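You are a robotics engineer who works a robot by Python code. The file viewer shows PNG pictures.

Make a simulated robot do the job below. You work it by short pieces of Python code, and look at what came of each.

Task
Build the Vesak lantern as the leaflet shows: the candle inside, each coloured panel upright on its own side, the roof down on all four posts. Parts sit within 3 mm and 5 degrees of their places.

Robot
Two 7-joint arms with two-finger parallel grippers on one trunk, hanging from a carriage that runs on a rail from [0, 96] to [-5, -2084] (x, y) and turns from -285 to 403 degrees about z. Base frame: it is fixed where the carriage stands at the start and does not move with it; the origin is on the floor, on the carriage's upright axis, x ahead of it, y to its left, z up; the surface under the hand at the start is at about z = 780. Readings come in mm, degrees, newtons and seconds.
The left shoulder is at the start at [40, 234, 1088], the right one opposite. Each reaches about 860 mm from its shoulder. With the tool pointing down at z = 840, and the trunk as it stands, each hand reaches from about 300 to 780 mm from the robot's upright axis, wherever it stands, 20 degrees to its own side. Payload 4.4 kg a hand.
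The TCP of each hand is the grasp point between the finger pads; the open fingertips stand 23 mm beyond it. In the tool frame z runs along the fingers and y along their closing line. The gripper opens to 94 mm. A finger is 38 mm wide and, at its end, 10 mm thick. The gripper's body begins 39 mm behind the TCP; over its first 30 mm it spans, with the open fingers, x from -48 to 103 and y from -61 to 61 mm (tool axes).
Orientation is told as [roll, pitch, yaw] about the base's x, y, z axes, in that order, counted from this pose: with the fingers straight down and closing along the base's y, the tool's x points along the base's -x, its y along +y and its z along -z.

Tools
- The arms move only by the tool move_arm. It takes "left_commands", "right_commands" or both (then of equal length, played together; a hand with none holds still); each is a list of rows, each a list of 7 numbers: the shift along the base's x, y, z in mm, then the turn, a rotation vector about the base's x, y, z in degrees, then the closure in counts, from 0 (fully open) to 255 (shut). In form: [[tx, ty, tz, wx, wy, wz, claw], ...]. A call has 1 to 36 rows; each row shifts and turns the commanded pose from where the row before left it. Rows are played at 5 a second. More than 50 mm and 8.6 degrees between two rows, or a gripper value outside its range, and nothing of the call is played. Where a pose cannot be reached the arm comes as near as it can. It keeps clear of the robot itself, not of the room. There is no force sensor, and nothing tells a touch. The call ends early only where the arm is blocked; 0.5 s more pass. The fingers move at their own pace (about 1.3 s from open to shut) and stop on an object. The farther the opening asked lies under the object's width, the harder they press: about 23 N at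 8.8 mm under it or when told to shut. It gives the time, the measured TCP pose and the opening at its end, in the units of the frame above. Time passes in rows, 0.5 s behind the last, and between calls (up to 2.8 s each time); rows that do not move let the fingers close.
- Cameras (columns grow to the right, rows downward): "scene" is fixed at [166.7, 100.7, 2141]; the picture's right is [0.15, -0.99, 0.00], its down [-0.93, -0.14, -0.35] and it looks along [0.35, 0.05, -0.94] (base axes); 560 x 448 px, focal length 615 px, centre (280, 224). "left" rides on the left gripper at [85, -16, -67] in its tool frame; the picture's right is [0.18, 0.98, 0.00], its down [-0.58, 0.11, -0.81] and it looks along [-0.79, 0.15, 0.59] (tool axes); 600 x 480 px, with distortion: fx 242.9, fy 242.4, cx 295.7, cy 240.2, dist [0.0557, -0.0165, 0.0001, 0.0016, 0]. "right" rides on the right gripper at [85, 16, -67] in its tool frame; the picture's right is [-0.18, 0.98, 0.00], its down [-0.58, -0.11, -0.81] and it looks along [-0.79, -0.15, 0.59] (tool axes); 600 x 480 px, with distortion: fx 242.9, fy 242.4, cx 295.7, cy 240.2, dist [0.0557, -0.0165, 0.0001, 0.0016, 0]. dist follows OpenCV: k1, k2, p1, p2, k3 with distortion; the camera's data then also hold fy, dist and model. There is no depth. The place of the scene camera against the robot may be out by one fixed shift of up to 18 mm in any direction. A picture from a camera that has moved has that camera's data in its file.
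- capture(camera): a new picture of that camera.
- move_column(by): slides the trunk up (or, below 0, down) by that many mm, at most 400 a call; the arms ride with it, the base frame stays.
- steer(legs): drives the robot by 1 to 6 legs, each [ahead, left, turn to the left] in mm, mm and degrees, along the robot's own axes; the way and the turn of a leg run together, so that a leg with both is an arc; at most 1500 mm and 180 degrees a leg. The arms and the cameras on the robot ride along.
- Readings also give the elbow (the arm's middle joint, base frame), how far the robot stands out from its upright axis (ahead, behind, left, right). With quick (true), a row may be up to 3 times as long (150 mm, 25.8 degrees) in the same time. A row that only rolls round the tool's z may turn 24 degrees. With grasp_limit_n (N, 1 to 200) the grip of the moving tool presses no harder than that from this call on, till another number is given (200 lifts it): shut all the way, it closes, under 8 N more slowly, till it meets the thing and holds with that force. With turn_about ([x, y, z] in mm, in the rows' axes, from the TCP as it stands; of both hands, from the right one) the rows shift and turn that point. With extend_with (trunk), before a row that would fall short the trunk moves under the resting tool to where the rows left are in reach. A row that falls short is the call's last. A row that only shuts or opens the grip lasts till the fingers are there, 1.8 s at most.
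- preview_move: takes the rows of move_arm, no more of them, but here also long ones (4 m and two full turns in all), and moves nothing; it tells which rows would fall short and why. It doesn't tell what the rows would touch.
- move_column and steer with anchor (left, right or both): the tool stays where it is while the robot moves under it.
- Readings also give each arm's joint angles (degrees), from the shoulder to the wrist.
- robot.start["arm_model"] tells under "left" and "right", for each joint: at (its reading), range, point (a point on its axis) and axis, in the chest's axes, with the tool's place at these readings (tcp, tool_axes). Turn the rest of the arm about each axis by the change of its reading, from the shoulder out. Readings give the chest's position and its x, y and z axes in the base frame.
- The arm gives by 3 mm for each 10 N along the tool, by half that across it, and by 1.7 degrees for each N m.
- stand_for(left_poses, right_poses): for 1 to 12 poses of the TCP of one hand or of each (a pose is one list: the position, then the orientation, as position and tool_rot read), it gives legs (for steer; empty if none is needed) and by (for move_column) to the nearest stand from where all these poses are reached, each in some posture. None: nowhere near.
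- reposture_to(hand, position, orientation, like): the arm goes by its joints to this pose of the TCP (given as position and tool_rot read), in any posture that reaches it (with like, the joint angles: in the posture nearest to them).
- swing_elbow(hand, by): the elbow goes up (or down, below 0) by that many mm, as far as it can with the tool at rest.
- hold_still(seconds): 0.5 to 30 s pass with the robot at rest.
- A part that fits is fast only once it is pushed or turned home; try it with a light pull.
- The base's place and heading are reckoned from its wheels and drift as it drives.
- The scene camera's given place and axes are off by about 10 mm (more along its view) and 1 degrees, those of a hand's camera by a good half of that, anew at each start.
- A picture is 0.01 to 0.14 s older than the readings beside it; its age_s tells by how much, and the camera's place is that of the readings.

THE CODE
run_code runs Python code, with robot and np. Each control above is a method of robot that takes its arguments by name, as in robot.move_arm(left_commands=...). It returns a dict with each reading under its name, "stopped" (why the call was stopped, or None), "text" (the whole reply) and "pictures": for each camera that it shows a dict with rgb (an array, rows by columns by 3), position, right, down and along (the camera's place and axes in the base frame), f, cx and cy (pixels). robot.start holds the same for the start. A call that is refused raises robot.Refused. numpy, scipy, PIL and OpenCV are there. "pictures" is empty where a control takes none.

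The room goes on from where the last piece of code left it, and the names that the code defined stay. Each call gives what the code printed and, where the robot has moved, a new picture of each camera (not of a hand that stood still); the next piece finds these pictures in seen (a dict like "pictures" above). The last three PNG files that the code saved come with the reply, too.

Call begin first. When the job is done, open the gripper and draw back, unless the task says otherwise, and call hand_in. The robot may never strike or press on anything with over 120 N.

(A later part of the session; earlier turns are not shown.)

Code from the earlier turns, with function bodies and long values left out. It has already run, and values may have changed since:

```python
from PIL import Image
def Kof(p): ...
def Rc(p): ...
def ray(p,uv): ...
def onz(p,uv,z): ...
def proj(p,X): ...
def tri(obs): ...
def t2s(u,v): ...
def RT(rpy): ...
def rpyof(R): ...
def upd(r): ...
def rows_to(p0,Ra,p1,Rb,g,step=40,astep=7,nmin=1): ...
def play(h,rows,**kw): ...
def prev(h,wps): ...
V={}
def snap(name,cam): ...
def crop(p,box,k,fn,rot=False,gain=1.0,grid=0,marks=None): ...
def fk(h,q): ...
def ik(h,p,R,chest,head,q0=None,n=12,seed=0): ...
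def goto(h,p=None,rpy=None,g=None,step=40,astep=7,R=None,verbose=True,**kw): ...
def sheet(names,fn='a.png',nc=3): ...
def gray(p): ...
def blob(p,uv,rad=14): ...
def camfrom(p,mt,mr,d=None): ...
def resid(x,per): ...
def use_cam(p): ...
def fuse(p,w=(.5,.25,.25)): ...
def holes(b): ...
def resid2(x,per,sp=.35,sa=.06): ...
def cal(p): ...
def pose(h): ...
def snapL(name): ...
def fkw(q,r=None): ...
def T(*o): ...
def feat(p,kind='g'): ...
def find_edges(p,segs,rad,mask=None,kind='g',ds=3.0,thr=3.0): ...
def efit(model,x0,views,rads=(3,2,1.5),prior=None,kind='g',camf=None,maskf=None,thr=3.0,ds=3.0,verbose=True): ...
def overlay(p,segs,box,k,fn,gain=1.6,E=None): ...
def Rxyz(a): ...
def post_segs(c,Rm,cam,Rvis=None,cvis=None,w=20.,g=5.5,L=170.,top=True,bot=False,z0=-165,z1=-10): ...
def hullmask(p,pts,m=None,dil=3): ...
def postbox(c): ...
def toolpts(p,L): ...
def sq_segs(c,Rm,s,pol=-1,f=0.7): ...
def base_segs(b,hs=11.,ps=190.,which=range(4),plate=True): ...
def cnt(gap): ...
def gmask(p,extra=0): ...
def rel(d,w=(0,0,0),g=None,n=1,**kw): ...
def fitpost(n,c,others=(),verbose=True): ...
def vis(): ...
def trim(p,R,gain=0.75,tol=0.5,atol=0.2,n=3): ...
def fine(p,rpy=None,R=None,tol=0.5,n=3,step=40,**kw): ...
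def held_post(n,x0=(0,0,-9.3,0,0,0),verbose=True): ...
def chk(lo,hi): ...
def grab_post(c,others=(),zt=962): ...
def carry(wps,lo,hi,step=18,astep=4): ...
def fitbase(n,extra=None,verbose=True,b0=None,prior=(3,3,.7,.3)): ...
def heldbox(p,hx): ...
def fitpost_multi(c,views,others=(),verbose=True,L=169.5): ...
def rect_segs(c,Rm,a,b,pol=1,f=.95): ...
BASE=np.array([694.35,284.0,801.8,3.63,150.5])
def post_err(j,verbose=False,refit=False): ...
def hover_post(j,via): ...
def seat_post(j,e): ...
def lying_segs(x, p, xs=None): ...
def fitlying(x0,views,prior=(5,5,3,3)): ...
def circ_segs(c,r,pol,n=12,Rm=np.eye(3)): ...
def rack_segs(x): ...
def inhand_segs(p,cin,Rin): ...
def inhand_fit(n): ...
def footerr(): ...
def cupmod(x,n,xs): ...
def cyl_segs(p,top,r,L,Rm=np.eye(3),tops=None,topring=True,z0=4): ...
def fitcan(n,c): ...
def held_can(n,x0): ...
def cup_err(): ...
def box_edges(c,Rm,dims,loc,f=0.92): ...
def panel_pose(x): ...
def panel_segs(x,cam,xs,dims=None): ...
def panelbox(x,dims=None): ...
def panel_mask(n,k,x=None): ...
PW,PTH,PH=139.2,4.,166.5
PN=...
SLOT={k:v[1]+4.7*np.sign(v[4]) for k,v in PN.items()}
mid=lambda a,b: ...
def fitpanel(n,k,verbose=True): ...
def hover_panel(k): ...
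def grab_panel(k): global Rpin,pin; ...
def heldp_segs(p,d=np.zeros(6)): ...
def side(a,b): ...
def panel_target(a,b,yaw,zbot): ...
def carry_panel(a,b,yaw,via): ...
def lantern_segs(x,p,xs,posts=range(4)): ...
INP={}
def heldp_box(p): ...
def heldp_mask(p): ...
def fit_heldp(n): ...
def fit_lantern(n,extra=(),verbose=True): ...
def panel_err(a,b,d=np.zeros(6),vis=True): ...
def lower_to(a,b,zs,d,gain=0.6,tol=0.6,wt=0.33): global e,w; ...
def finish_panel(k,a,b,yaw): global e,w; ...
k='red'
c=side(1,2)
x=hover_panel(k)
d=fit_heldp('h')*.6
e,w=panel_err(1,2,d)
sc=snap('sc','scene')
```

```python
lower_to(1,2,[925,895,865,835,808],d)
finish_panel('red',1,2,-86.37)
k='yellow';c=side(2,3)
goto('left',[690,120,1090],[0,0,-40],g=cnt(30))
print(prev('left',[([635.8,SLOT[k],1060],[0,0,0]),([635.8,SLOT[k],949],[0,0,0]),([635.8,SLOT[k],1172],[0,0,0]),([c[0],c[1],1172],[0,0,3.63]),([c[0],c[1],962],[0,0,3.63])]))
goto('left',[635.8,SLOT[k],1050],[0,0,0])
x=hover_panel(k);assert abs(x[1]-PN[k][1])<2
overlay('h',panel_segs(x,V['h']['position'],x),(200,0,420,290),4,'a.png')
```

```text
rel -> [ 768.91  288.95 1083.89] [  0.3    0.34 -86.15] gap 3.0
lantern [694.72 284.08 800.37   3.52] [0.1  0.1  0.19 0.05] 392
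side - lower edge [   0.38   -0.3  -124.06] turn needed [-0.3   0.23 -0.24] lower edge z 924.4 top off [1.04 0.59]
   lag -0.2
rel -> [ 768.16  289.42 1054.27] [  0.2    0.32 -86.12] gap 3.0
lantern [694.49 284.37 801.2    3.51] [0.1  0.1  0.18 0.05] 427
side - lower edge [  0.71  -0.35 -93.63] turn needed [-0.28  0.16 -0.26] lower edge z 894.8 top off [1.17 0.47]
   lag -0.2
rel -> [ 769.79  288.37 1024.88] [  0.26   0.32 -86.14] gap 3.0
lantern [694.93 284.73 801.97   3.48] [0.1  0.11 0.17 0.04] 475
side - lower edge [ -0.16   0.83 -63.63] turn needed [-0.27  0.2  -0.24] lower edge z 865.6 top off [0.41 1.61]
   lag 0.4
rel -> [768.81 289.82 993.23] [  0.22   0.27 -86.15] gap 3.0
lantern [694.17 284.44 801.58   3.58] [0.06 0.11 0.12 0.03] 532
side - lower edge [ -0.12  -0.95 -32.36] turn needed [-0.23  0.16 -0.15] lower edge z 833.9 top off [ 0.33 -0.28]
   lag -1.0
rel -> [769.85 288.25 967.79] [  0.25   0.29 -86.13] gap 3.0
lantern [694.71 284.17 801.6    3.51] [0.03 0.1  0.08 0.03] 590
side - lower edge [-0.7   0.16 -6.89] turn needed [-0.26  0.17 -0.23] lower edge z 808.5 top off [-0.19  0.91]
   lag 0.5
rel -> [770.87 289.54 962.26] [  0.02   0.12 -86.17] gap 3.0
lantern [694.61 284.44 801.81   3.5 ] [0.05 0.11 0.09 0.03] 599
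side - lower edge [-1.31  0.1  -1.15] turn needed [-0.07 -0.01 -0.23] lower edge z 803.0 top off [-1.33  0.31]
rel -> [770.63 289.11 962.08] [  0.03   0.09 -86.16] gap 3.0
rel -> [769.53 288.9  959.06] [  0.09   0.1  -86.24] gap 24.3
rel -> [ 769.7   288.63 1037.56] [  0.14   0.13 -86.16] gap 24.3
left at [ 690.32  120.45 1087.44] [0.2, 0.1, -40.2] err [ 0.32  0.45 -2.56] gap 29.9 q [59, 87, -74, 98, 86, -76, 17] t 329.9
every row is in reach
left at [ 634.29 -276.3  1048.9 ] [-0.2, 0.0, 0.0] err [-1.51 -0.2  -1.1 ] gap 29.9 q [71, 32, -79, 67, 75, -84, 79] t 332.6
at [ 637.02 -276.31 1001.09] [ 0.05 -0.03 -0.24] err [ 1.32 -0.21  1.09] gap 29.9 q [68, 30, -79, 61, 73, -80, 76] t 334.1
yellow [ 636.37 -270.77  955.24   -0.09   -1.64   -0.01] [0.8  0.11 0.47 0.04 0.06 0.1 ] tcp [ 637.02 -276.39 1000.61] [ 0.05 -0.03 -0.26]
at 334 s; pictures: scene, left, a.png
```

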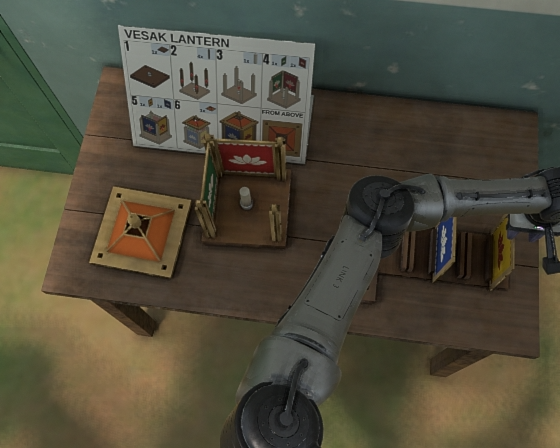

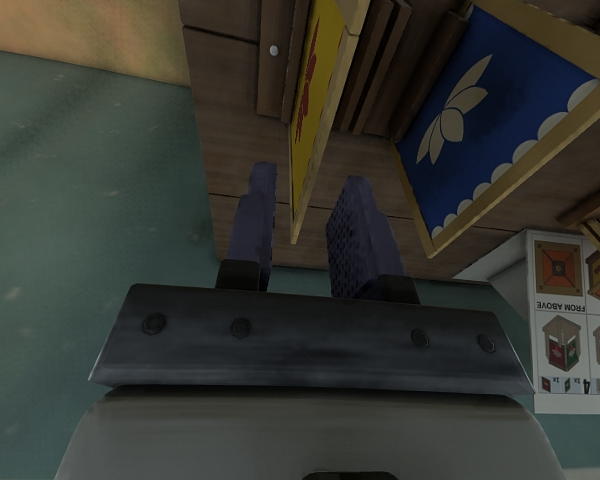

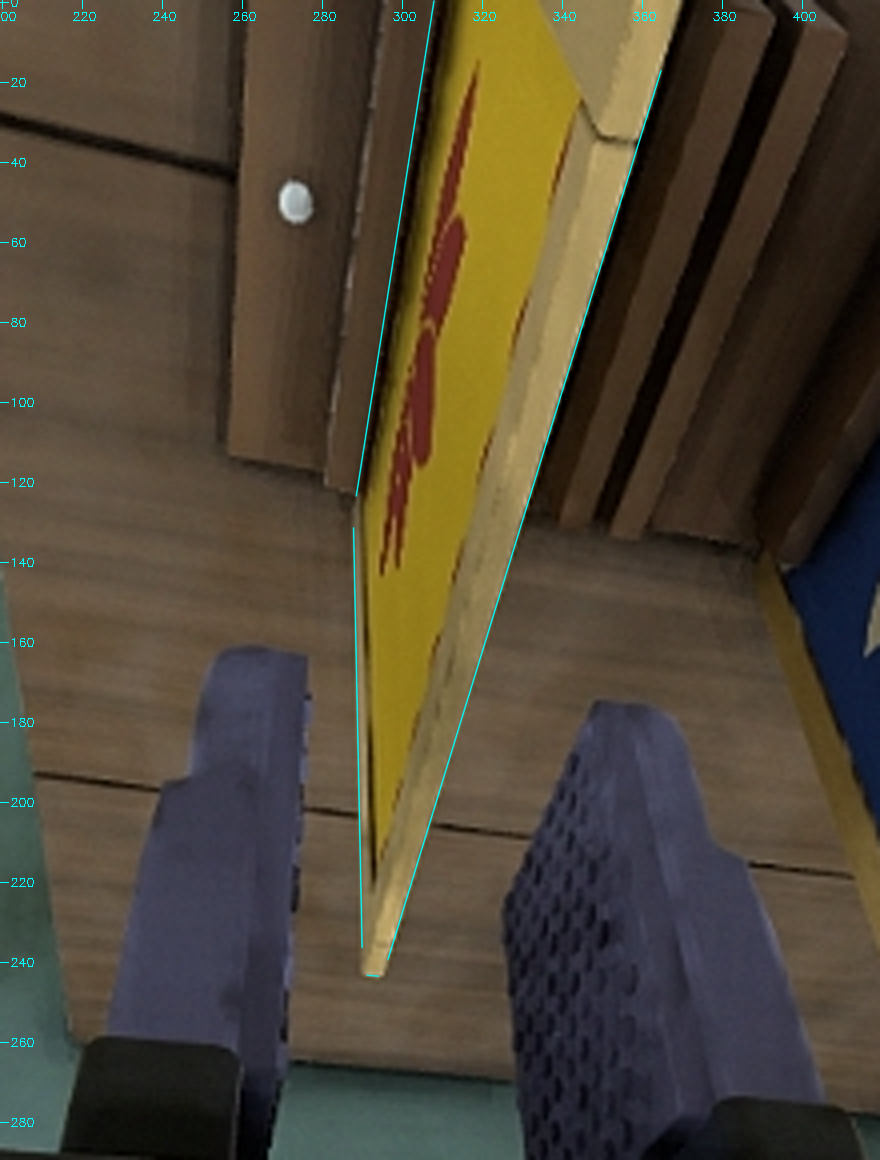

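```python
grab_panel(k)
carry_panel(2,3,3.63,[(660,0,3.63)])
snapL('h');d=fit_heldp(k+'3');d=fit_heldp('h')*.6
e,w=panel_err(2,3,d)
overlay('h',heldp_segs(V['h'],d)+lantern_segs(panel_err.x,V['h'],BASE,[1,2]),(200,0,520,290),4,'a.png')
```

```text
at [ 635.35 -276.5   948.77] [ 0.06  0.02 -0.24] err [-0.35 -0.4  -0.23] gap 29.9 q [64, 27, -79, 55, 72, -76, 73] t 335.6
[ 635.47 -276.3   948.36] [ 0.07  0.04 -0.26]
rel -> [ 635.35 -276.46  948.77] [ 0.06  0.02 -0.3 ] gap 3.2
in hand [-0.22  0.01 -6.84] pitch 0.042338615808774405
rel -> [ 634.78 -276.11  961.14] [ 0.11 -0.03 -0.26] gap 3.4
rel -> [ 635.86 -276.65  986.56] [ 0.06  0.03 -0.28] gap 3.4
left at [ 636.22 -275.1  1171.27] [0.1, 0.0, -0.3] err [ 0.36  1.55 -0.73] gap 3.4 q [81, 35, -76, 72, 80, -96, 81] t 340.8
left at [ 659.32   -1.45 1173.56] [-0.3, -0.2, 3.2] err [-0.68 -1.45  1.56] gap 3.4 q [72, 75, -71, 103, 86, -92, 76] t 343.8
left at [ 698.37  208.75 1169.93] [0.0, 0.1, 3.5] err [-0.52 -0.13  0.26] gap 3.4 q [67, 98, -74, 98, 92, -84, 48] t 346.5
at [ 698.53  209.32 1159.93] [0.03 0.12 3.59] err [-0.36  0.44  0.27] gap 3.4 q [67, 98, -74, 97, 92, -82, 48] t 347.2
held panel [-0.47 -0.05 -0.08 -0.03  0.03 -0.14] corner shifts [-0.56  0.02 -0.05] [-0.56 -0.31 -0.12]
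held panel [-0.45 -0.05 -0.08 -0.07  0.07 -0.14] corner shifts [-0.64 -0.07  0.  ] [-0.65 -0.43 -0.16]
lantern [693.36 284.71 802.17   3.75] [0.42 0.12 0.52 0.1 ] 107
side - lower edge [  -0.05    0.5  -197.96] turn needed [ 0.03 -0.1   0.22] lower edge z 1000.1 top off [-0.33  0.4 ]
at 347 s; pictures: scene, left, a.png
```

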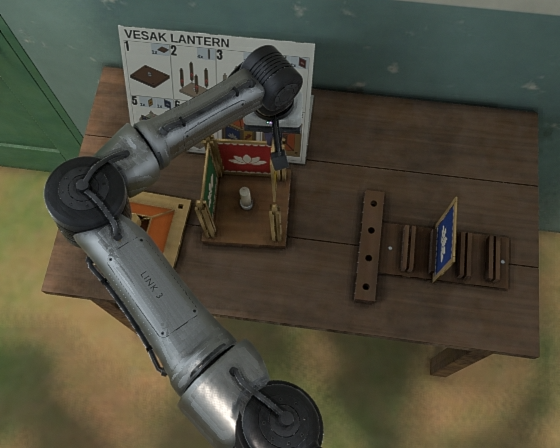

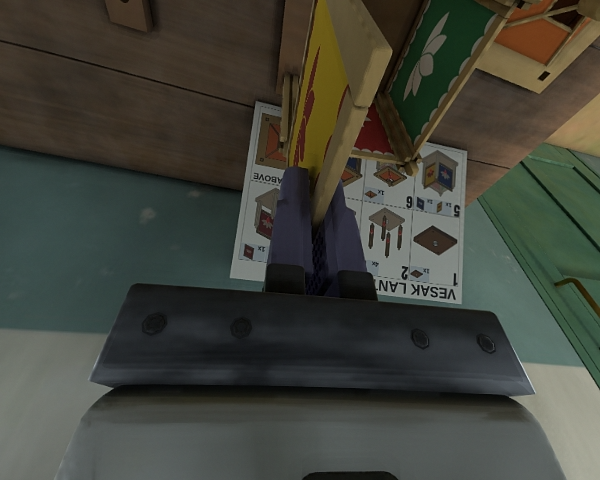

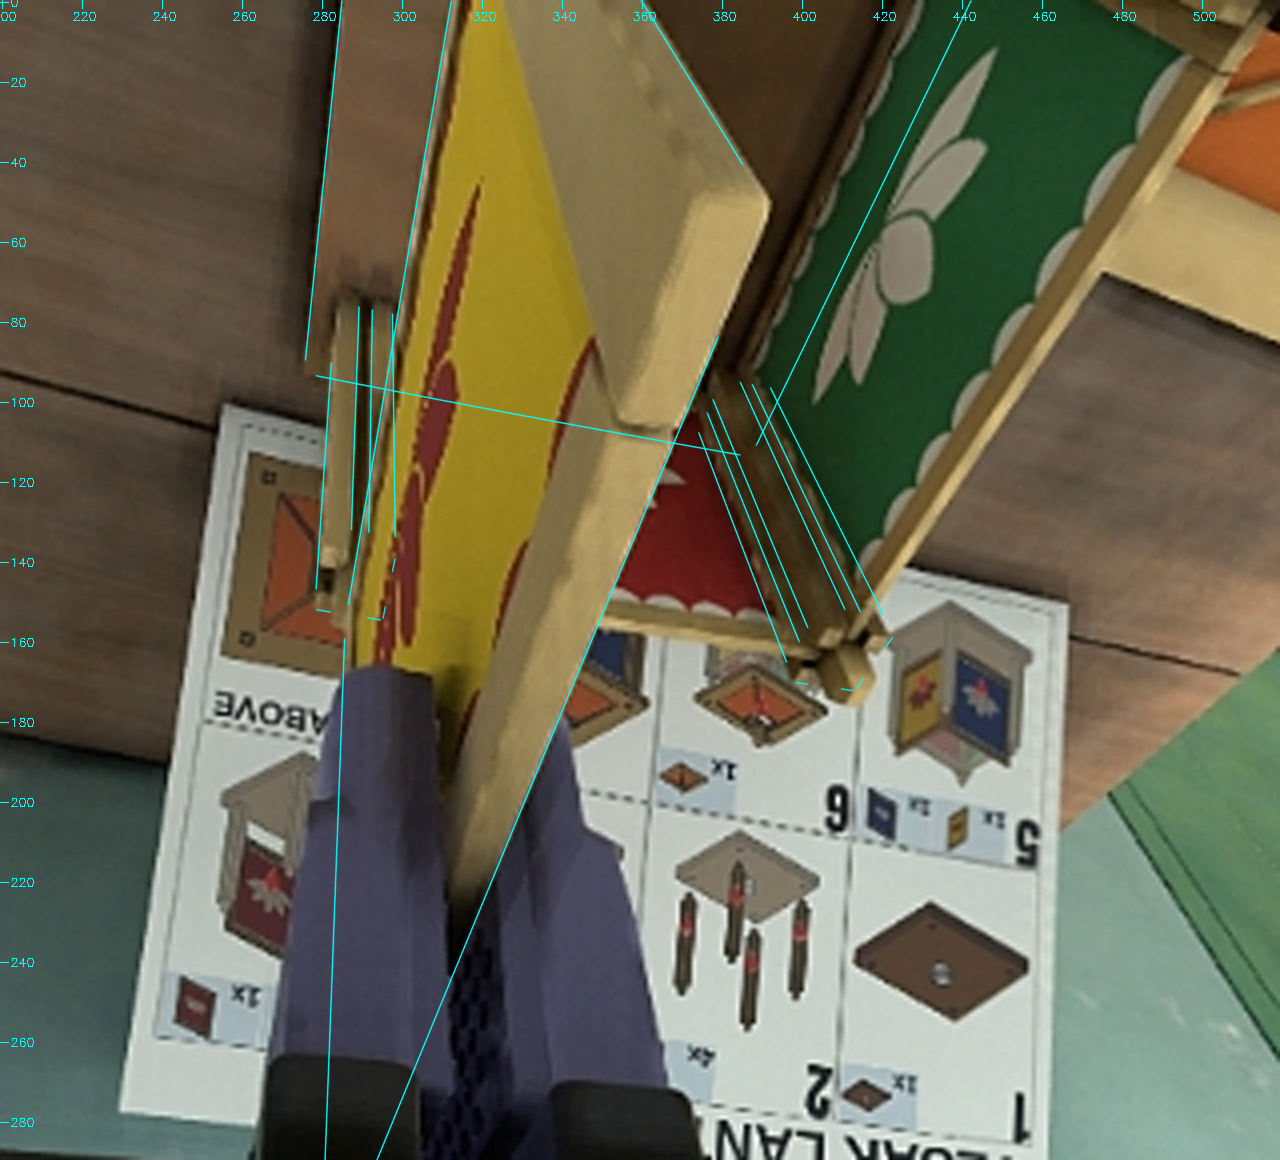

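```python
LP=[.4,.6,.5,.06]
def fit_lantern(n,extra=(),verbose=True):
    p=V[n];m=heldp_mask(p)
    for e in list(extra)+[panelbox(v) for v in INP.values()]:
        d=e-p['position'];ok=(d@np.array(p['along']))>0.58*np.linalg.norm(d,axis=1)
        if ok.sum()>2: m=hullmask(p,e[ok],m,1)
    x=efit(lambda x,n,xs:lantern_segs(x,p,xs),BASE[:4],[n],rads=(3,2,1.5),prior=LP,maskf=lambda n,x:m,ds=2,verbose=False)
    if verbose: print('lantern',x,efit.sd,sum(len(e[0]) for e in efit.E.values()))
    return x
d[0]=-0.45
e,w=panel_err(2,3,d)
lower_to(2,3,[994,984,975,964,950],d,gain=.7)
fit_heldp('h')
sc=snap('sc','scene');crop(sc,(190,90,330,260),6,'a.png',gain=1.4)
```

```text
lantern [693.94 284.82 801.83   3.67] [0.27 0.08 0.33 0.05] 110
side - lower edge [   0.61    0.61 -198.3 ] turn needed [ 0.03 -0.1   0.14] lower edge z 1000.1 top off [0.32 0.51]
rel -> [ 697.93  209.93 1153.61] [0.   0.05 3.6 ] gap 3.4
lantern [694.21 284.49 801.97   3.63] [0.31 0.08 0.34 0.05] 113
side - lower edge [   1.09   -0.64 -191.89] turn needed [ 0.01 -0.03  0.11] lower edge z 993.9 top off [ 1.   -0.66]
   lag -0.2
rel -> [ 699.15  210.38 1143.31] [0.02 0.11 3.57] gap 3.4
lantern [693.99 285.04 801.8    3.63] [0.29 0.08 0.43 0.05] 116
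side - lower edge [  -0.08   -0.64 -181.44] turn needed [ 0.01 -0.1   0.13] lower edge z 983.2 top off [-0.35 -0.66]
   lag -0.4
rel -> [ 700.08  209.51 1134.13] [0.01 0.1  3.6 ] gap 3.4
lantern [693.98 285.21 802.05   3.63] [0.26 0.08 0.27 0.05] 117
side - lower edge [  -1.12    0.47 -172.28] turn needed [ 0.02 -0.09  0.11] lower edge z 974.3 top off [-1.39  0.4 ]
   lag -0.9
rel -> [ 700.64  209.86 1124.71] [-0.04  0.01  3.62] gap 3.4
lantern [694.34 284.58 802.26   3.65] [0.24 0.07 0.24 0.05] 124
side - lower edge [  -1.36   -0.29 -162.7 ] turn needed [ 0.07 -0.02  0.14] lower edge z 965.0 top off [-1.42 -0.51]
   lag 0.9
rel -> [ 699.28  209.7  1108.8 ] [0.   0.08 3.58] gap 3.4
lantern [694.06 284.2  801.95   3.62] [0.29 0.07 0.4  0.05] 118
side - lower edge [  -0.09   -0.37 -147.17] turn needed [ 0.04 -0.07  0.12] lower edge z 949.1 top off [-0.29 -0.48]
   lag -0.9
held panel [-0.47  0.02 -0.06 -0.09  0.07 -0.06] corner shifts [-0.68 -0.17  0.02] [-0.68 -0.31 -0.15]
at 351 s; pictures: scene, left, a.png
```

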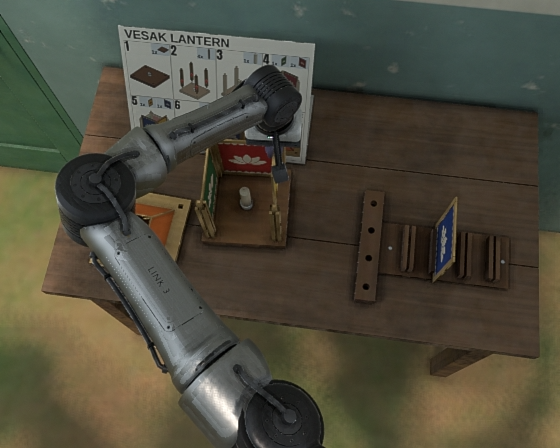

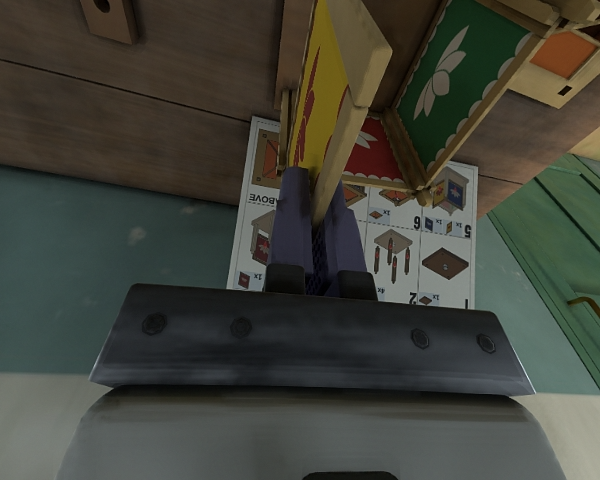

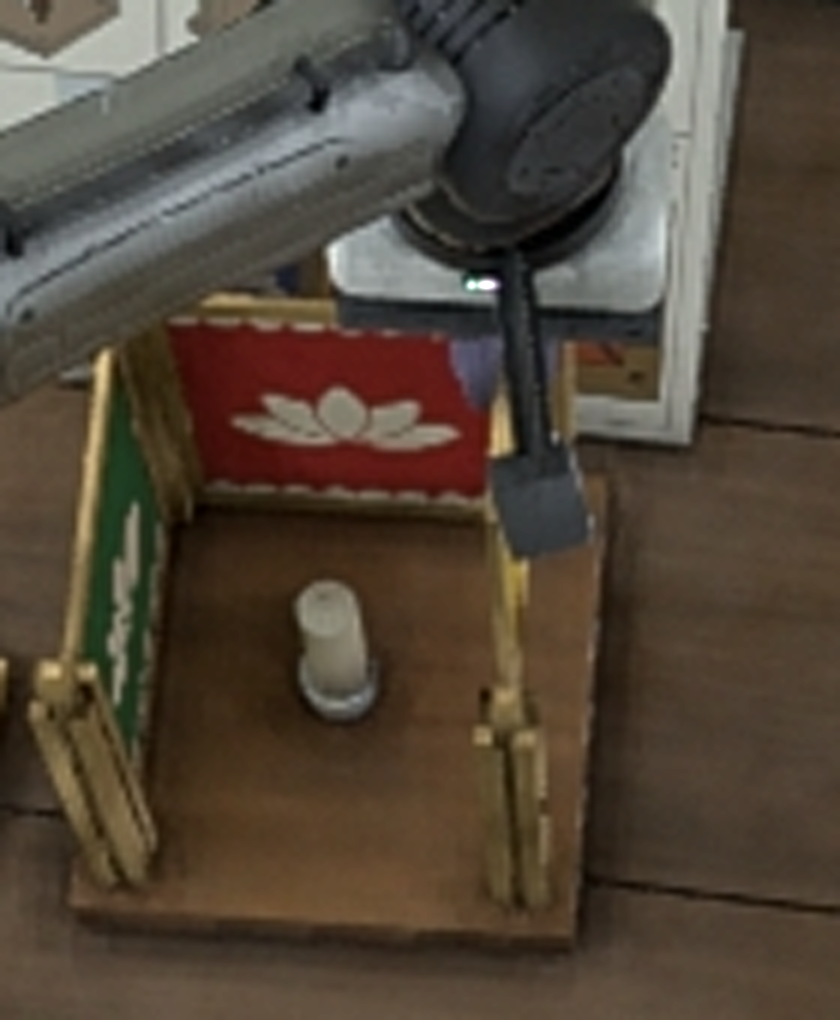

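```python
lower_to(2,3,[925,895,865,835,808],d)
finish_panel('yellow',2,3,3.63)
k='blue';c=side(3,0)
goto('left',[660,50,1070],[0,0,0],g=cnt(30))
print(prev('left',[([635.8,SLOT[k],1060],[0,0,0]),([635.8,SLOT[k],949],[0,0,0]),([635.8,SLOT[k],1172],[0,0,0]),([630,80,1172],[0,0,-45]),([c[0],c[1],1172],[0,0,-86.37]),([c[0],c[1],962],[0,0,-86.37])]))
goto('left',[635.8,SLOT[k],1050],[0,0,0])
x=hover_panel(k);assert abs(x[1]-PN[k][1])<2
grab_panel(k)
carry_panel(3,0,-86.37,[(630,80,-45)])
snapL('h');d=fit_heldp(k+'3');d=fit_heldp('h');d[1:]*=.6
e,w=panel_err(3,0,d)
overlay('h',heldp_segs(V['h'],d)+lantern_segs(panel_err.x,V['h'],BASE,[3,2]),(200,0,520,290),4,'a.png')
```

```text
rel -> [ 698.04  208.64 1084.92] [0.02 0.04 3.6 ] gap 3.4
lantern [694.57 284.17 801.91   3.61] [0.07 0.06 0.39 0.05] 131
side - lower edge [   1.65    0.4  -123.15] turn needed [ 0.03 -0.05  0.1 ] lower edge z 925.1 top off [1.5 0.3]
   lag 0.2
rel -> [ 698.91  208.47 1055.35] [-0.05 -0.03  3.65] gap 3.4
lantern [693.98 284.19 802.32   3.62] [0.05 0.05 0.29 0.05] 148
side - lower edge [  0.14   0.74 -92.86] turn needed [0.07 0.01 0.07] lower edge z 895.2 top off [0.17 0.54]
   lag 0.5
rel -> [ 699.45  208.09 1025.26] [0.04 0.08 3.61] gap 3.4
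lantern [694.05 284.22 801.95   3.61] [0.05 0.05 0.39 0.04] 153
side - lower edge [  0.02   1.05 -63.25] turn needed [ 0.02 -0.08  0.1 ] lower edge z 865.2 top off [-0.2  1. ]
   lag 0.1
rel -> [699.68 209.66 994.83] [0.02 0.1  3.64] gap 3.4
lantern [694.03 284.62 800.56   3.67] [0.05 0.04 0.24 0.04] 153
side - lower edge [ -0.37  -0.29 -34.58] turn needed [ 0.02 -0.12  0.12] lower edge z 835.1 top off [-0.7  -0.36]
   lag -0.2
rel -> [699.66 209.83 967.53] [0.03 0.09 3.63] gap 3.4
lantern [694.03 284.41 801.93   3.61] [0.04 0.03 0.15 0.04] 199
side - lower edge [-0.21 -0.43 -5.77] turn needed [ 0.   -0.11  0.04] lower edge z 807.7 top off [-0.53 -0.44]
   lag -0.2
rel -> [699.42 209.64 962.39] [0.02 0.1  3.6 ] gap 3.4
lantern [694.38 284.45 801.89   3.58] [0.04 0.03 0.15 0.03] 194
side - lower edge [-0.25 -0.58 -0.74] turn needed [ 0.01 -0.08  0.04] lower edge z 802.6 top off [-0.49 -0.62]
rel -> [699.73 209.35 962.61] [-0.03  0.06  3.6 ] gap 3.4
rel -> [699.92 210.02 960.92] [-0.08  0.07  3.74] gap 24.2
rel -> [ 700.36  209.23 1035.38] [ 0.02 -0.03  3.65] gap 24.2
left at [ 658.43   49.97 1072.53] [0.2, 0.0, 0.1] err [-1.57 -0.03  2.53] gap 30.2 q [60, 80, -74, 103, 82, -78, 68] t 362.2
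every row is in reach
left at [ 637.99 -149.79 1048.05] [0.2, 0.1, 0.1] err [ 2.19  1.71 -1.95] gap 30.2 q [65, 52, -75, 88, 75, -85, 80] t 363.8
at [ 635.07 -151.82 1000.4 ] [0.23 0.11 0.1 ] err [-0.73 -0.32  0.4 ] gap 30.2 q [63, 50, -78, 85, 74, -80, 80] t 365.4
blue [ 637.37 -156.23  955.59   -0.17    1.53   -0.01] [1.53 0.08 0.48 0.04 0.07 0.1 ] tcp [ 635.14 -151.46 1000.32] [0.23 0.1  0.08]
at [ 635.73 -151.78  949.2 ] [-0.1   0.06 -0.07] err [-0.07 -0.28  0.2 ] gap 30.2 q [59, 47, -79, 80, 71, -74, 78] t 367.1
[ 635.86 -151.59  949.25] [-0.06  0.04 -0.09]
rel -> [ 635.24 -151.47  948.93] [-0.48 -0.   -0.05] gap 3.5
in hand [-0.6  -0.05 -6.43] pitch 0.013130787725137594
rel -> [ 634.28 -151.5   961.18] [-0.54 -0.04 -0.13] gap 3.3
rel -> [ 633.21 -151.79  986.75] [-0.46  0.02 -0.09] gap 3.3
left at [ 634.12 -151.   1172.09] [-0.5, 0.0, -0.1] err [0.91 0.79 0.09] gap 3.3 q [75, 54, -71, 94, 82, -97, 83] t 372.0
left at [ 629.05   79.31 1170.9 ] [0.2, -0.2, -45.4] err [-0.95 -0.69 -1.1 ] gap 3.3 q [67, 89, -69, 113, 88, -88, 24] t 374.6
left at [ 620.32  279.4  1170.65] [0.0, -0.2, -86.2] err [ 1.05 -0.44  0.58] gap 3.3 q [69, 114, -81, 111, 94, -77, -44] t 377.3
at [ 618.84  280.28 1159.7 ] [  0.07  -0.07 -86.16] err [-0.43  0.45 -0.37] gap 3.3 q [68, 114, -83, 111, 94, -75, -44] t 379.3
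held panel [-0.3  -0.12 -0.13  0.05  0.05 -0.2 ] corner shifts [-0.46  0.26 -0.06] [-0.46 -0.22 -0.19]
held panel [-0.29 -0.12 -0.11 -0.04  0.06 -0.23] corner shifts [-0.47  0.04 -0.04] [-0.47 -0.52 -0.19]
lantern [695.08 284.32 802.11   3.64] [0.08 0.31 0.25 0.05] 116
side - lower edge [   1.13   -0.56 -197.03] turn needed [ 0.06  0.02 -0.08] lower edge z 999.1 top off [ 1.2  -0.74]
at 379 s; pictures: scene, left, a.png
```

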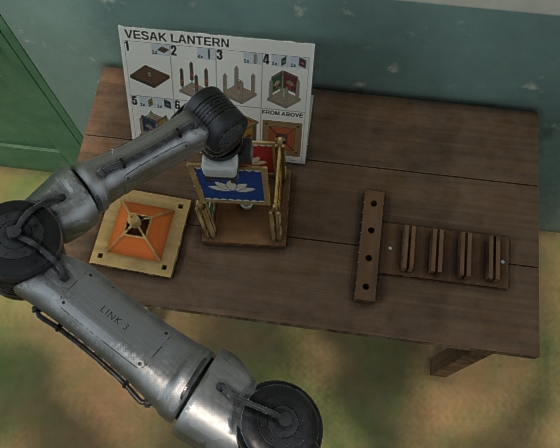

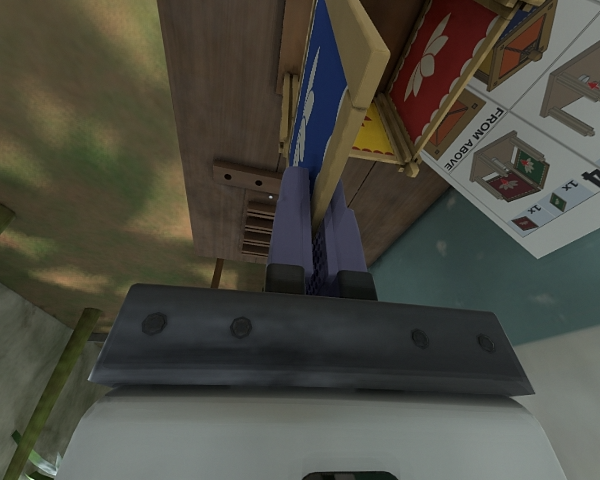

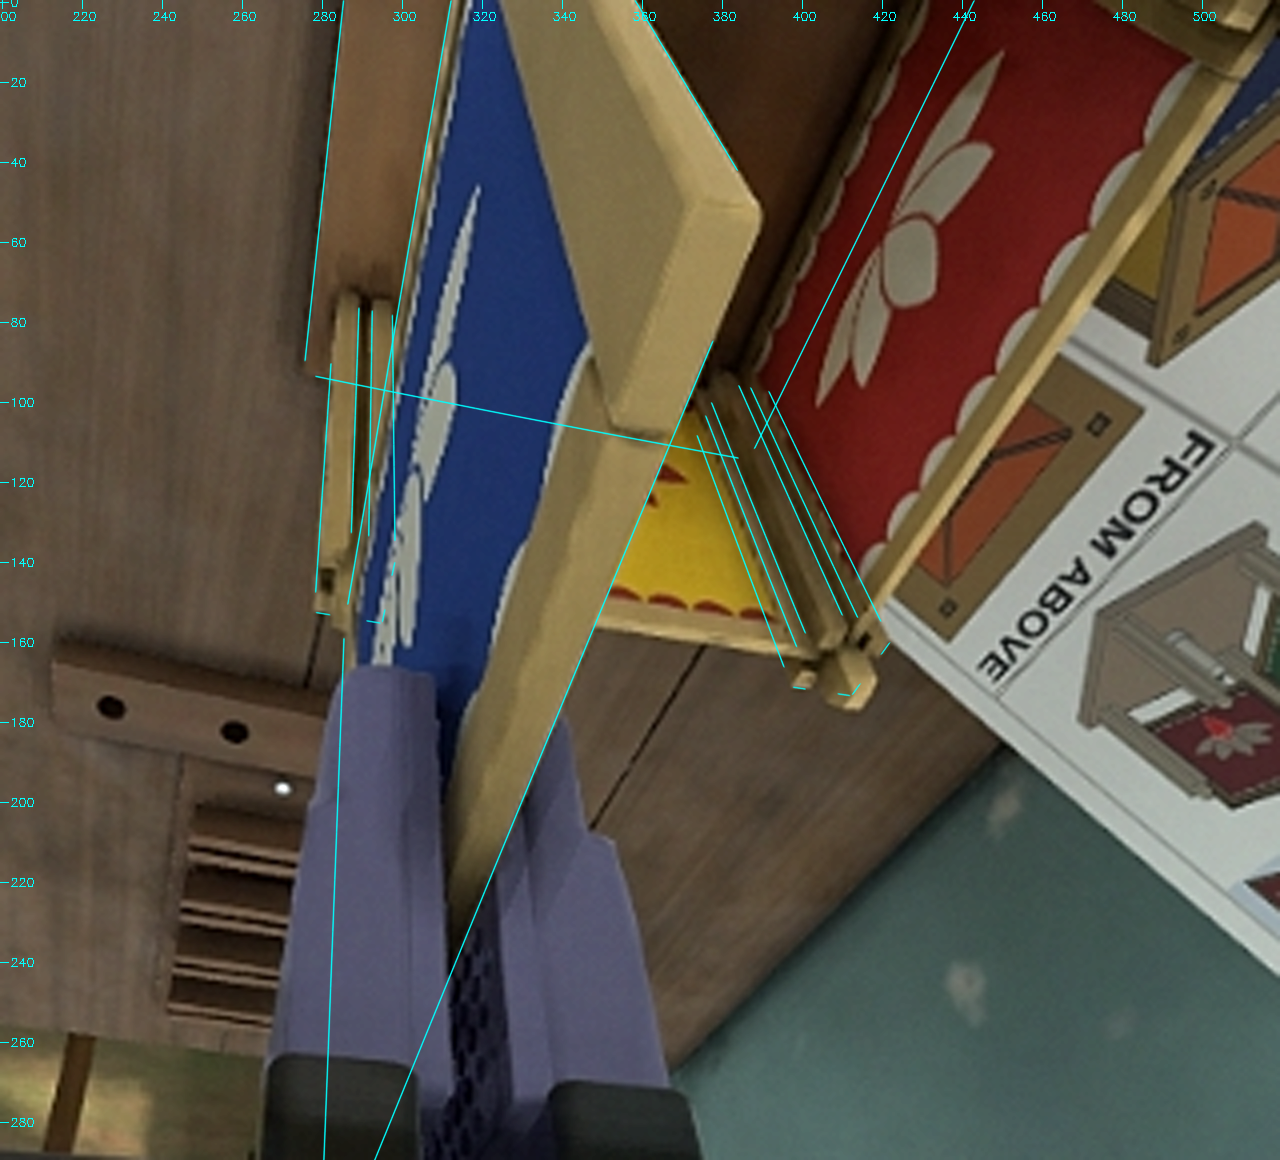

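```python
LP=[.6,.4,.5,.06]
lower_to(3,0,[994,984,975,964,950],d,gain=.6)
fit_heldp('h')
sc=snap('sc','scene');crop(sc,(170,110,310,260),6,'a.png',gain=1.4)
```

```text
rel -> [ 619.12  279.86 1155.89] [  0.02  -0.04 -86.07] gap 3.3
lantern [694.85 284.3  802.1    3.61] [0.08 0.26 0.25 0.05] 118
side - lower edge [   0.54    0.13 -193.58] turn needed [ 0.03  0.01 -0.18] lower edge z 995.7 top off [0.58 0.04]
   lag 1.3
rel -> [ 618.98  279.88 1143.91] [ -0.03  -0.1  -86.05] gap 3.3
lantern [694.74 284.4  802.01   3.61] [0.08 0.26 0.23 0.05] 120
side - lower edge [   0.7     0.06 -181.49] turn needed [ 0.07 -0.01 -0.19] lower edge z 983.5 top off [ 0.66 -0.15]
   lag -0.3
rel -> [ 620.43  279.33 1134.63] [  0.02  -0.09 -86.11] gap 3.3
lantern [694.71 284.2  801.58   3.61] [0.07 0.26 0.22 0.05] 123
side - lower edge [  -0.82    0.87 -172.54] turn needed [ 0.07 -0.   -0.12] lower edge z 974.1 top off [-0.83  0.66]
   lag -0.8
rel -> [ 619.54  280.26 1124.07] [ -0.05  -0.09 -86.1 ] gap 3.3
lantern [694.55 284.3  801.9    3.61] [0.07 0.27 0.25 0.05] 123
side - lower edge [   0.07   -0.24 -161.86] turn needed [ 0.06 -0.05 -0.16] lower edge z 963.8 top off [-0.06 -0.41]
   lag -0.4
rel -> [ 619.42  280.03 1110.5 ] [ -0.01  -0.05 -86.1 ] gap 3.3
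lantern [695.05 284.1  802.15   3.59] [0.07 0.29 0.25 0.05] 128
side - lower edge [   0.71   -0.61 -148.11] turn needed [ 0.   -0.01 -0.17] lower edge z 950.3 top off [ 0.66 -0.62]
   lag 0.2
held panel [-0.33 -0.08 -0.08 -0.06  0.08 -0.14] corner shifts [-0.55 -0.08  0.02] [-0.55 -0.43 -0.17]
at 383 s; pictures: scene, left, a.png
```

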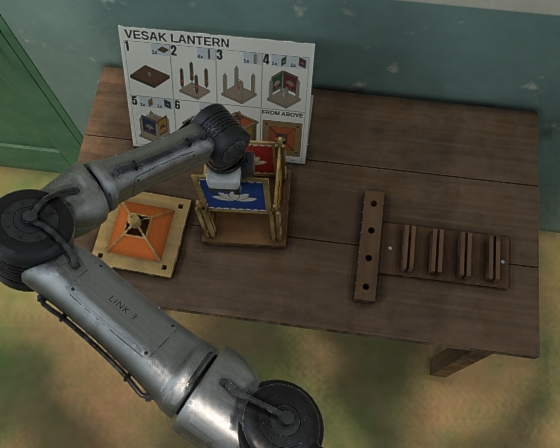

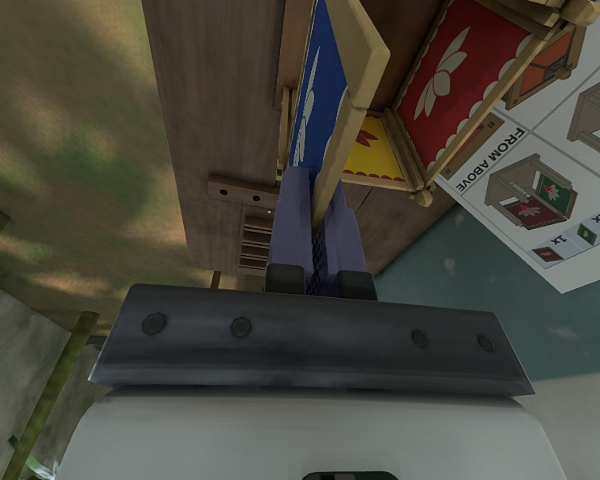

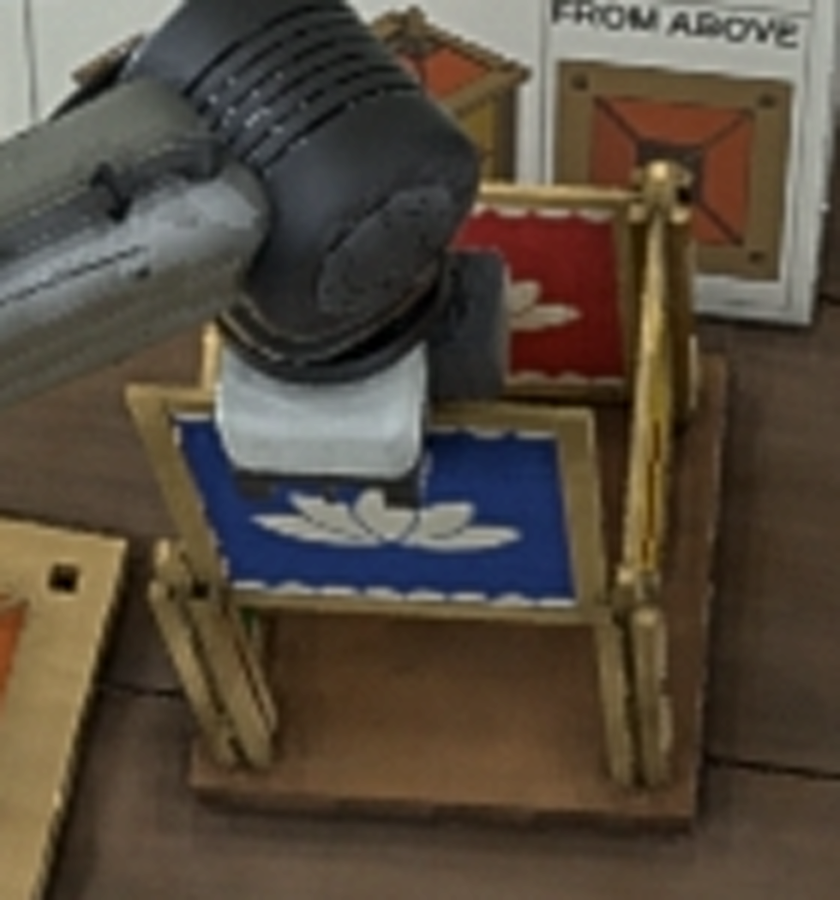

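```python
lower_to(3,0,[925,895,865,835,808],d)
finish_panel('blue',3,0,-86.37)
views=[([680,330,1090],[0,15,-86]),([670,284,1090],[0,20,3.6]),([690,220,1080],[0,15,80]),([590,430,1050],[0,15,70]),([560,510,1020],[0,15,0]),([540,510,960],[0,0,0])]
print(prev('left',views))
for i,(P,a) in enumerate(views):
    goto('left',P,a,g=0); snapL('r%d'%i)
sheet(['r%d'%i for i in range(6)],nc=3)
```

```text
rel -> [ 620.43  280.89 1085.73] [  0.01  -0.08 -86.01] gap 3.3
lantern [695.18 284.6  802.1    3.69] [0.07 0.28 0.27 0.05] 131
side - lower edge [  -0.58   -0.85 -123.33] turn needed [ 0.03  0.02 -0.14] lower edge z 925.4 top off [-0.53 -0.92]
   lag 0.5
rel -> [ 619.82  280.42 1053.58] [ -0.04  -0.06 -86.06] gap 3.3
lantern [694.7  284.55 802.09   3.62] [0.05 0.06 0.24 0.04] 140
side - lower edge [  0.05   0.09 -91.39] turn needed [ 0.06 -0.02 -0.18] lower edge z 893.5 top off [-0.02 -0.09]
   lag -1.7
rel -> [ 619.5   280.02 1026.5 ] [ -0.03  -0.09 -86.04] gap 3.3
lantern [694.68 283.72 801.93   3.66] [0.04 0.05 0.22 0.03] 136
side - lower edge [  0.24  -0.54 -64.19] turn needed [ 0.05 -0.05 -0.17] lower edge z 866.1 top off [ 0.09 -0.69]
   lag 1.4
rel -> [619.64 279.25 994.96] [ -0.01  -0.06 -86.14] gap 3.3
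lantern [694.69 283.31 801.66   3.61] [0.04 0.06 0.19 0.04] 146
side - lower edge [  0.05  -0.49 -33.14] turn needed [ 0.05 -0.03 -0.11] lower edge z 834.8 top off [-0.05 -0.65]
   lag -0.4
rel -> [619.96 278.77 968.52] [ -0.02  -0.11 -86.06] gap 3.3
lantern [694.24 284.7  802.47   3.66] [0.03 0.06 0.16 0.04] 155
side - lower edge [-0.28  1.65 -6.11] turn needed [ 0.06 -0.03 -0.11] lower edge z 808.6 top off [-0.38  1.46]
   lag 0.4
rel -> [620.19 278.68 962.64] [ -0.27  -0.07 -86.04] gap 3.3
lantern [693.86 284.87 802.69   3.63] [0.03 0.06 0.16 0.03] 147
side - lower edge [-0.79  1.71  0.29] turn needed [ 0.06 -0.29 -0.19] lower edge z 802.4 top off [-1.64  1.54]
rel -> [620.3  278.66 963.01] [ -0.2   -0.09 -86.08] gap 3.3
rel -> [620.8  278.9  962.41] [ -0.13  -0.06 -86.07] gap 24.3
rel -> [ 620.04  278.49 1035.97] [ -0.19  -0.05 -86.11] gap 24.3
every row is in reach
left at [ 681.54  330.52 1089.83] [0.2, 15.1, -86.1] err [ 1.54  0.52 -0.17] gap 93.7 q [58, 104, -84, 94, 84, -75, -47] t 394.5
left at [ 668.47  283.3  1090.48] [-0.3, 19.8, 3.8] err [-1.53 -0.7   0.48] gap 93.7 q [60, 98, -83, 85, 108, -84, 32] t 397.6
left at [ 689.33  220.21 1079.63] [0.1, 15.2, 79.6] err [-0.67  0.21 -0.37] gap 93.7 q [55, 100, -80, 92, 111, -59, 110] t 400.3
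left at [ 590.45  430.63 1049.88] [-0.1, 15.1, 70.0] err [ 0.45  0.63 -0.12] gap 93.7 q [63, 117, -107, 88, 126, -55, 67] t 401.9
left at [ 560.59  508.89 1021.15] [0.0, 15.0, 0.0] err [ 0.59 -1.11  1.15] gap 93.7 q [67, 115, -115, 80, 112, -63, -1] t 404.4
left at [537.86 510.8  959.04] [0.0, -0.2, -0.1] err [-2.14  0.8  -0.96] gap 93.7 q [75, 117, -132, 85, 108, -37, 1] t 405.5
at 405 s; pictures: scene, left, a.png
```

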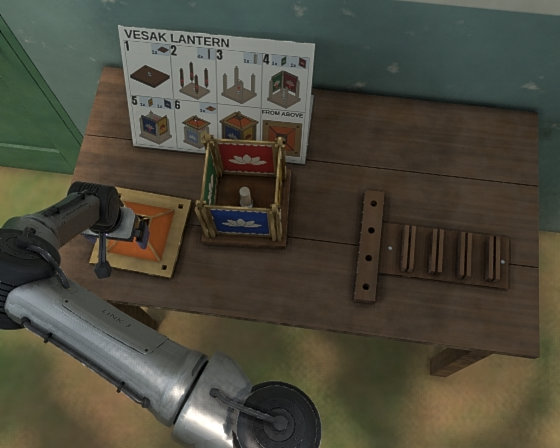

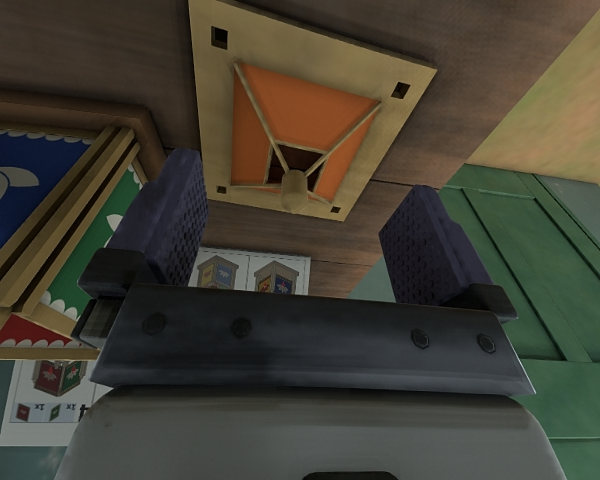

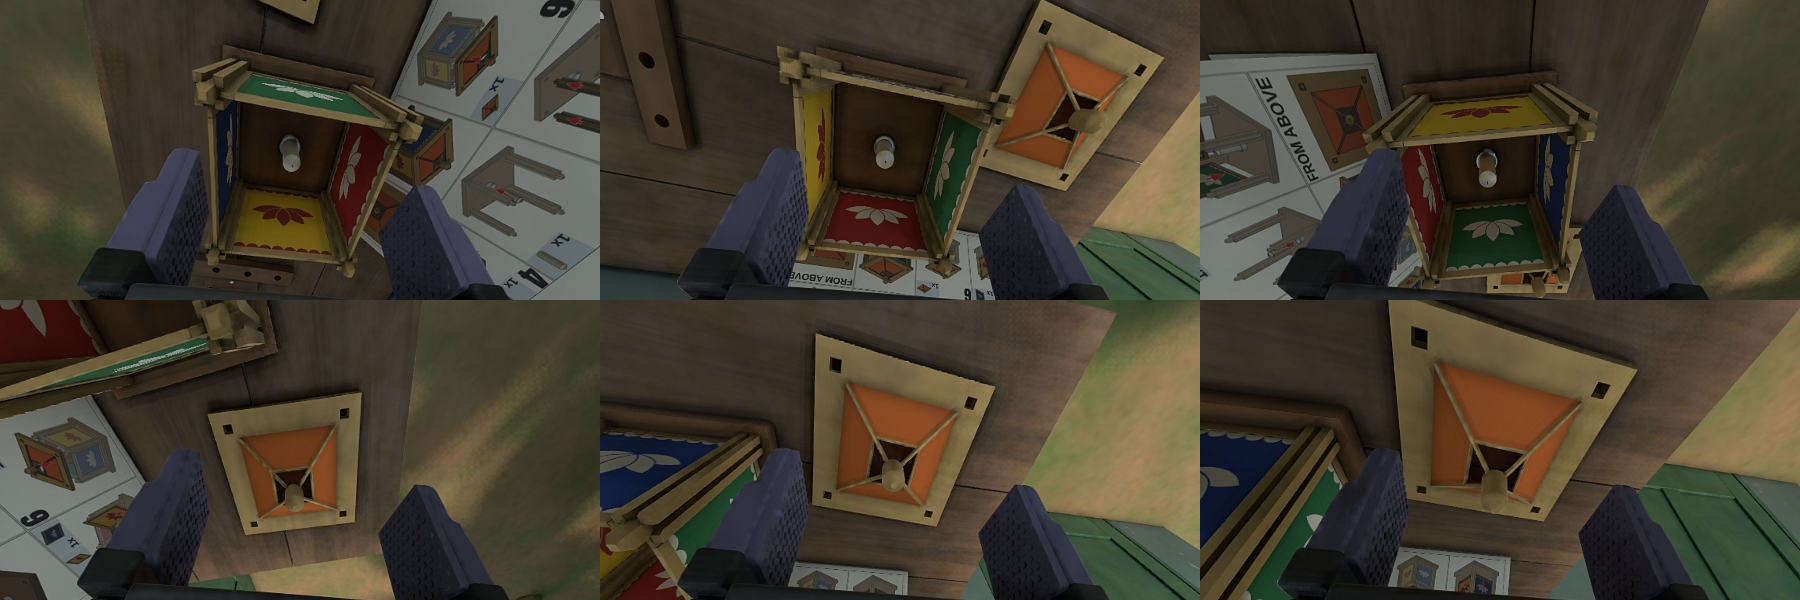

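```python
rh=[T(('r4',(235,65)),('r5',(219,37)),('r3',(344,113))),T(('r4',(371,103)),('r5',(400,90)),('r3',(343,215))),T(('r4',(329,213)),('r5',(335,209)),('r3',(254,224))),T(('r4',(227,195)),('r5',(221,189)),('r3',(228,129)))]
rh=np.array(rh);c0=rh.mean(0);yaw0=np.degrees(np.arctan2(*(rh[3]-rh[0]+rh[2]-rh[1])[1::-1]));print(c0,yaw0)
ROOF=efit(lambda x,n,xs:base_segs(x[:5],x[5],x[6]),[*c0,yaw0,150.5,11.5,190],['r3','r4','r5','s0','s1','r1'],rads=(3,2,1.5),ds=1.5,kind='y',maskf=lambda n,x:hullmask(V[n],np.array([[c0[0]+a,c0[1]+b,z] for a,b,z in[(-58,-58,795),(58,-58,795),(58,58,795),(-58,58,795),(-12,-12,900),(12,12,900),(12,-12,900),(-12,12,900)]]),gmask(V[n]),0));print(ROOF,efit.sd)
a=overlay('r5',base_segs(ROOF[:5],ROOF[5],ROOF[6]),(180,0,450,235),5,'a.png')
Image.fromarray(np.hstack([crop('r5',(255,130,335,225),8,None,gain=1.7,grid=10),crop('r3',(255,140,335,235),8,None,gain=1.7,grid=10),crop('r4',(255,120,335,215),8,None,gain=1.7,grid=10)])).save('b.png')
crop('c11',(490,110,600,230),8,'c.png',gain=1.7,grid=10)
```

```text
[523.63 445.79 792.86] [0.35 0.43 0.27]
[532.23 596.13 796.71] [0.23 1.11 0.53]
[682.22 587.51 793.66] [0.56 0.43 0.39]
[673.27 436.91 794.15] [0.3  0.32 0.51]
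[602.84 516.59 794.35] -3.3416648042112254
N 2231 median px 0.16
[602.8  516.66 795.16  -3.45 149.95  11.33 189.82] [0.02 0.02 0.04 0.01 0.06 0.06 0.04]
at 405 s; pictures: a.png, b.png, c.png
```

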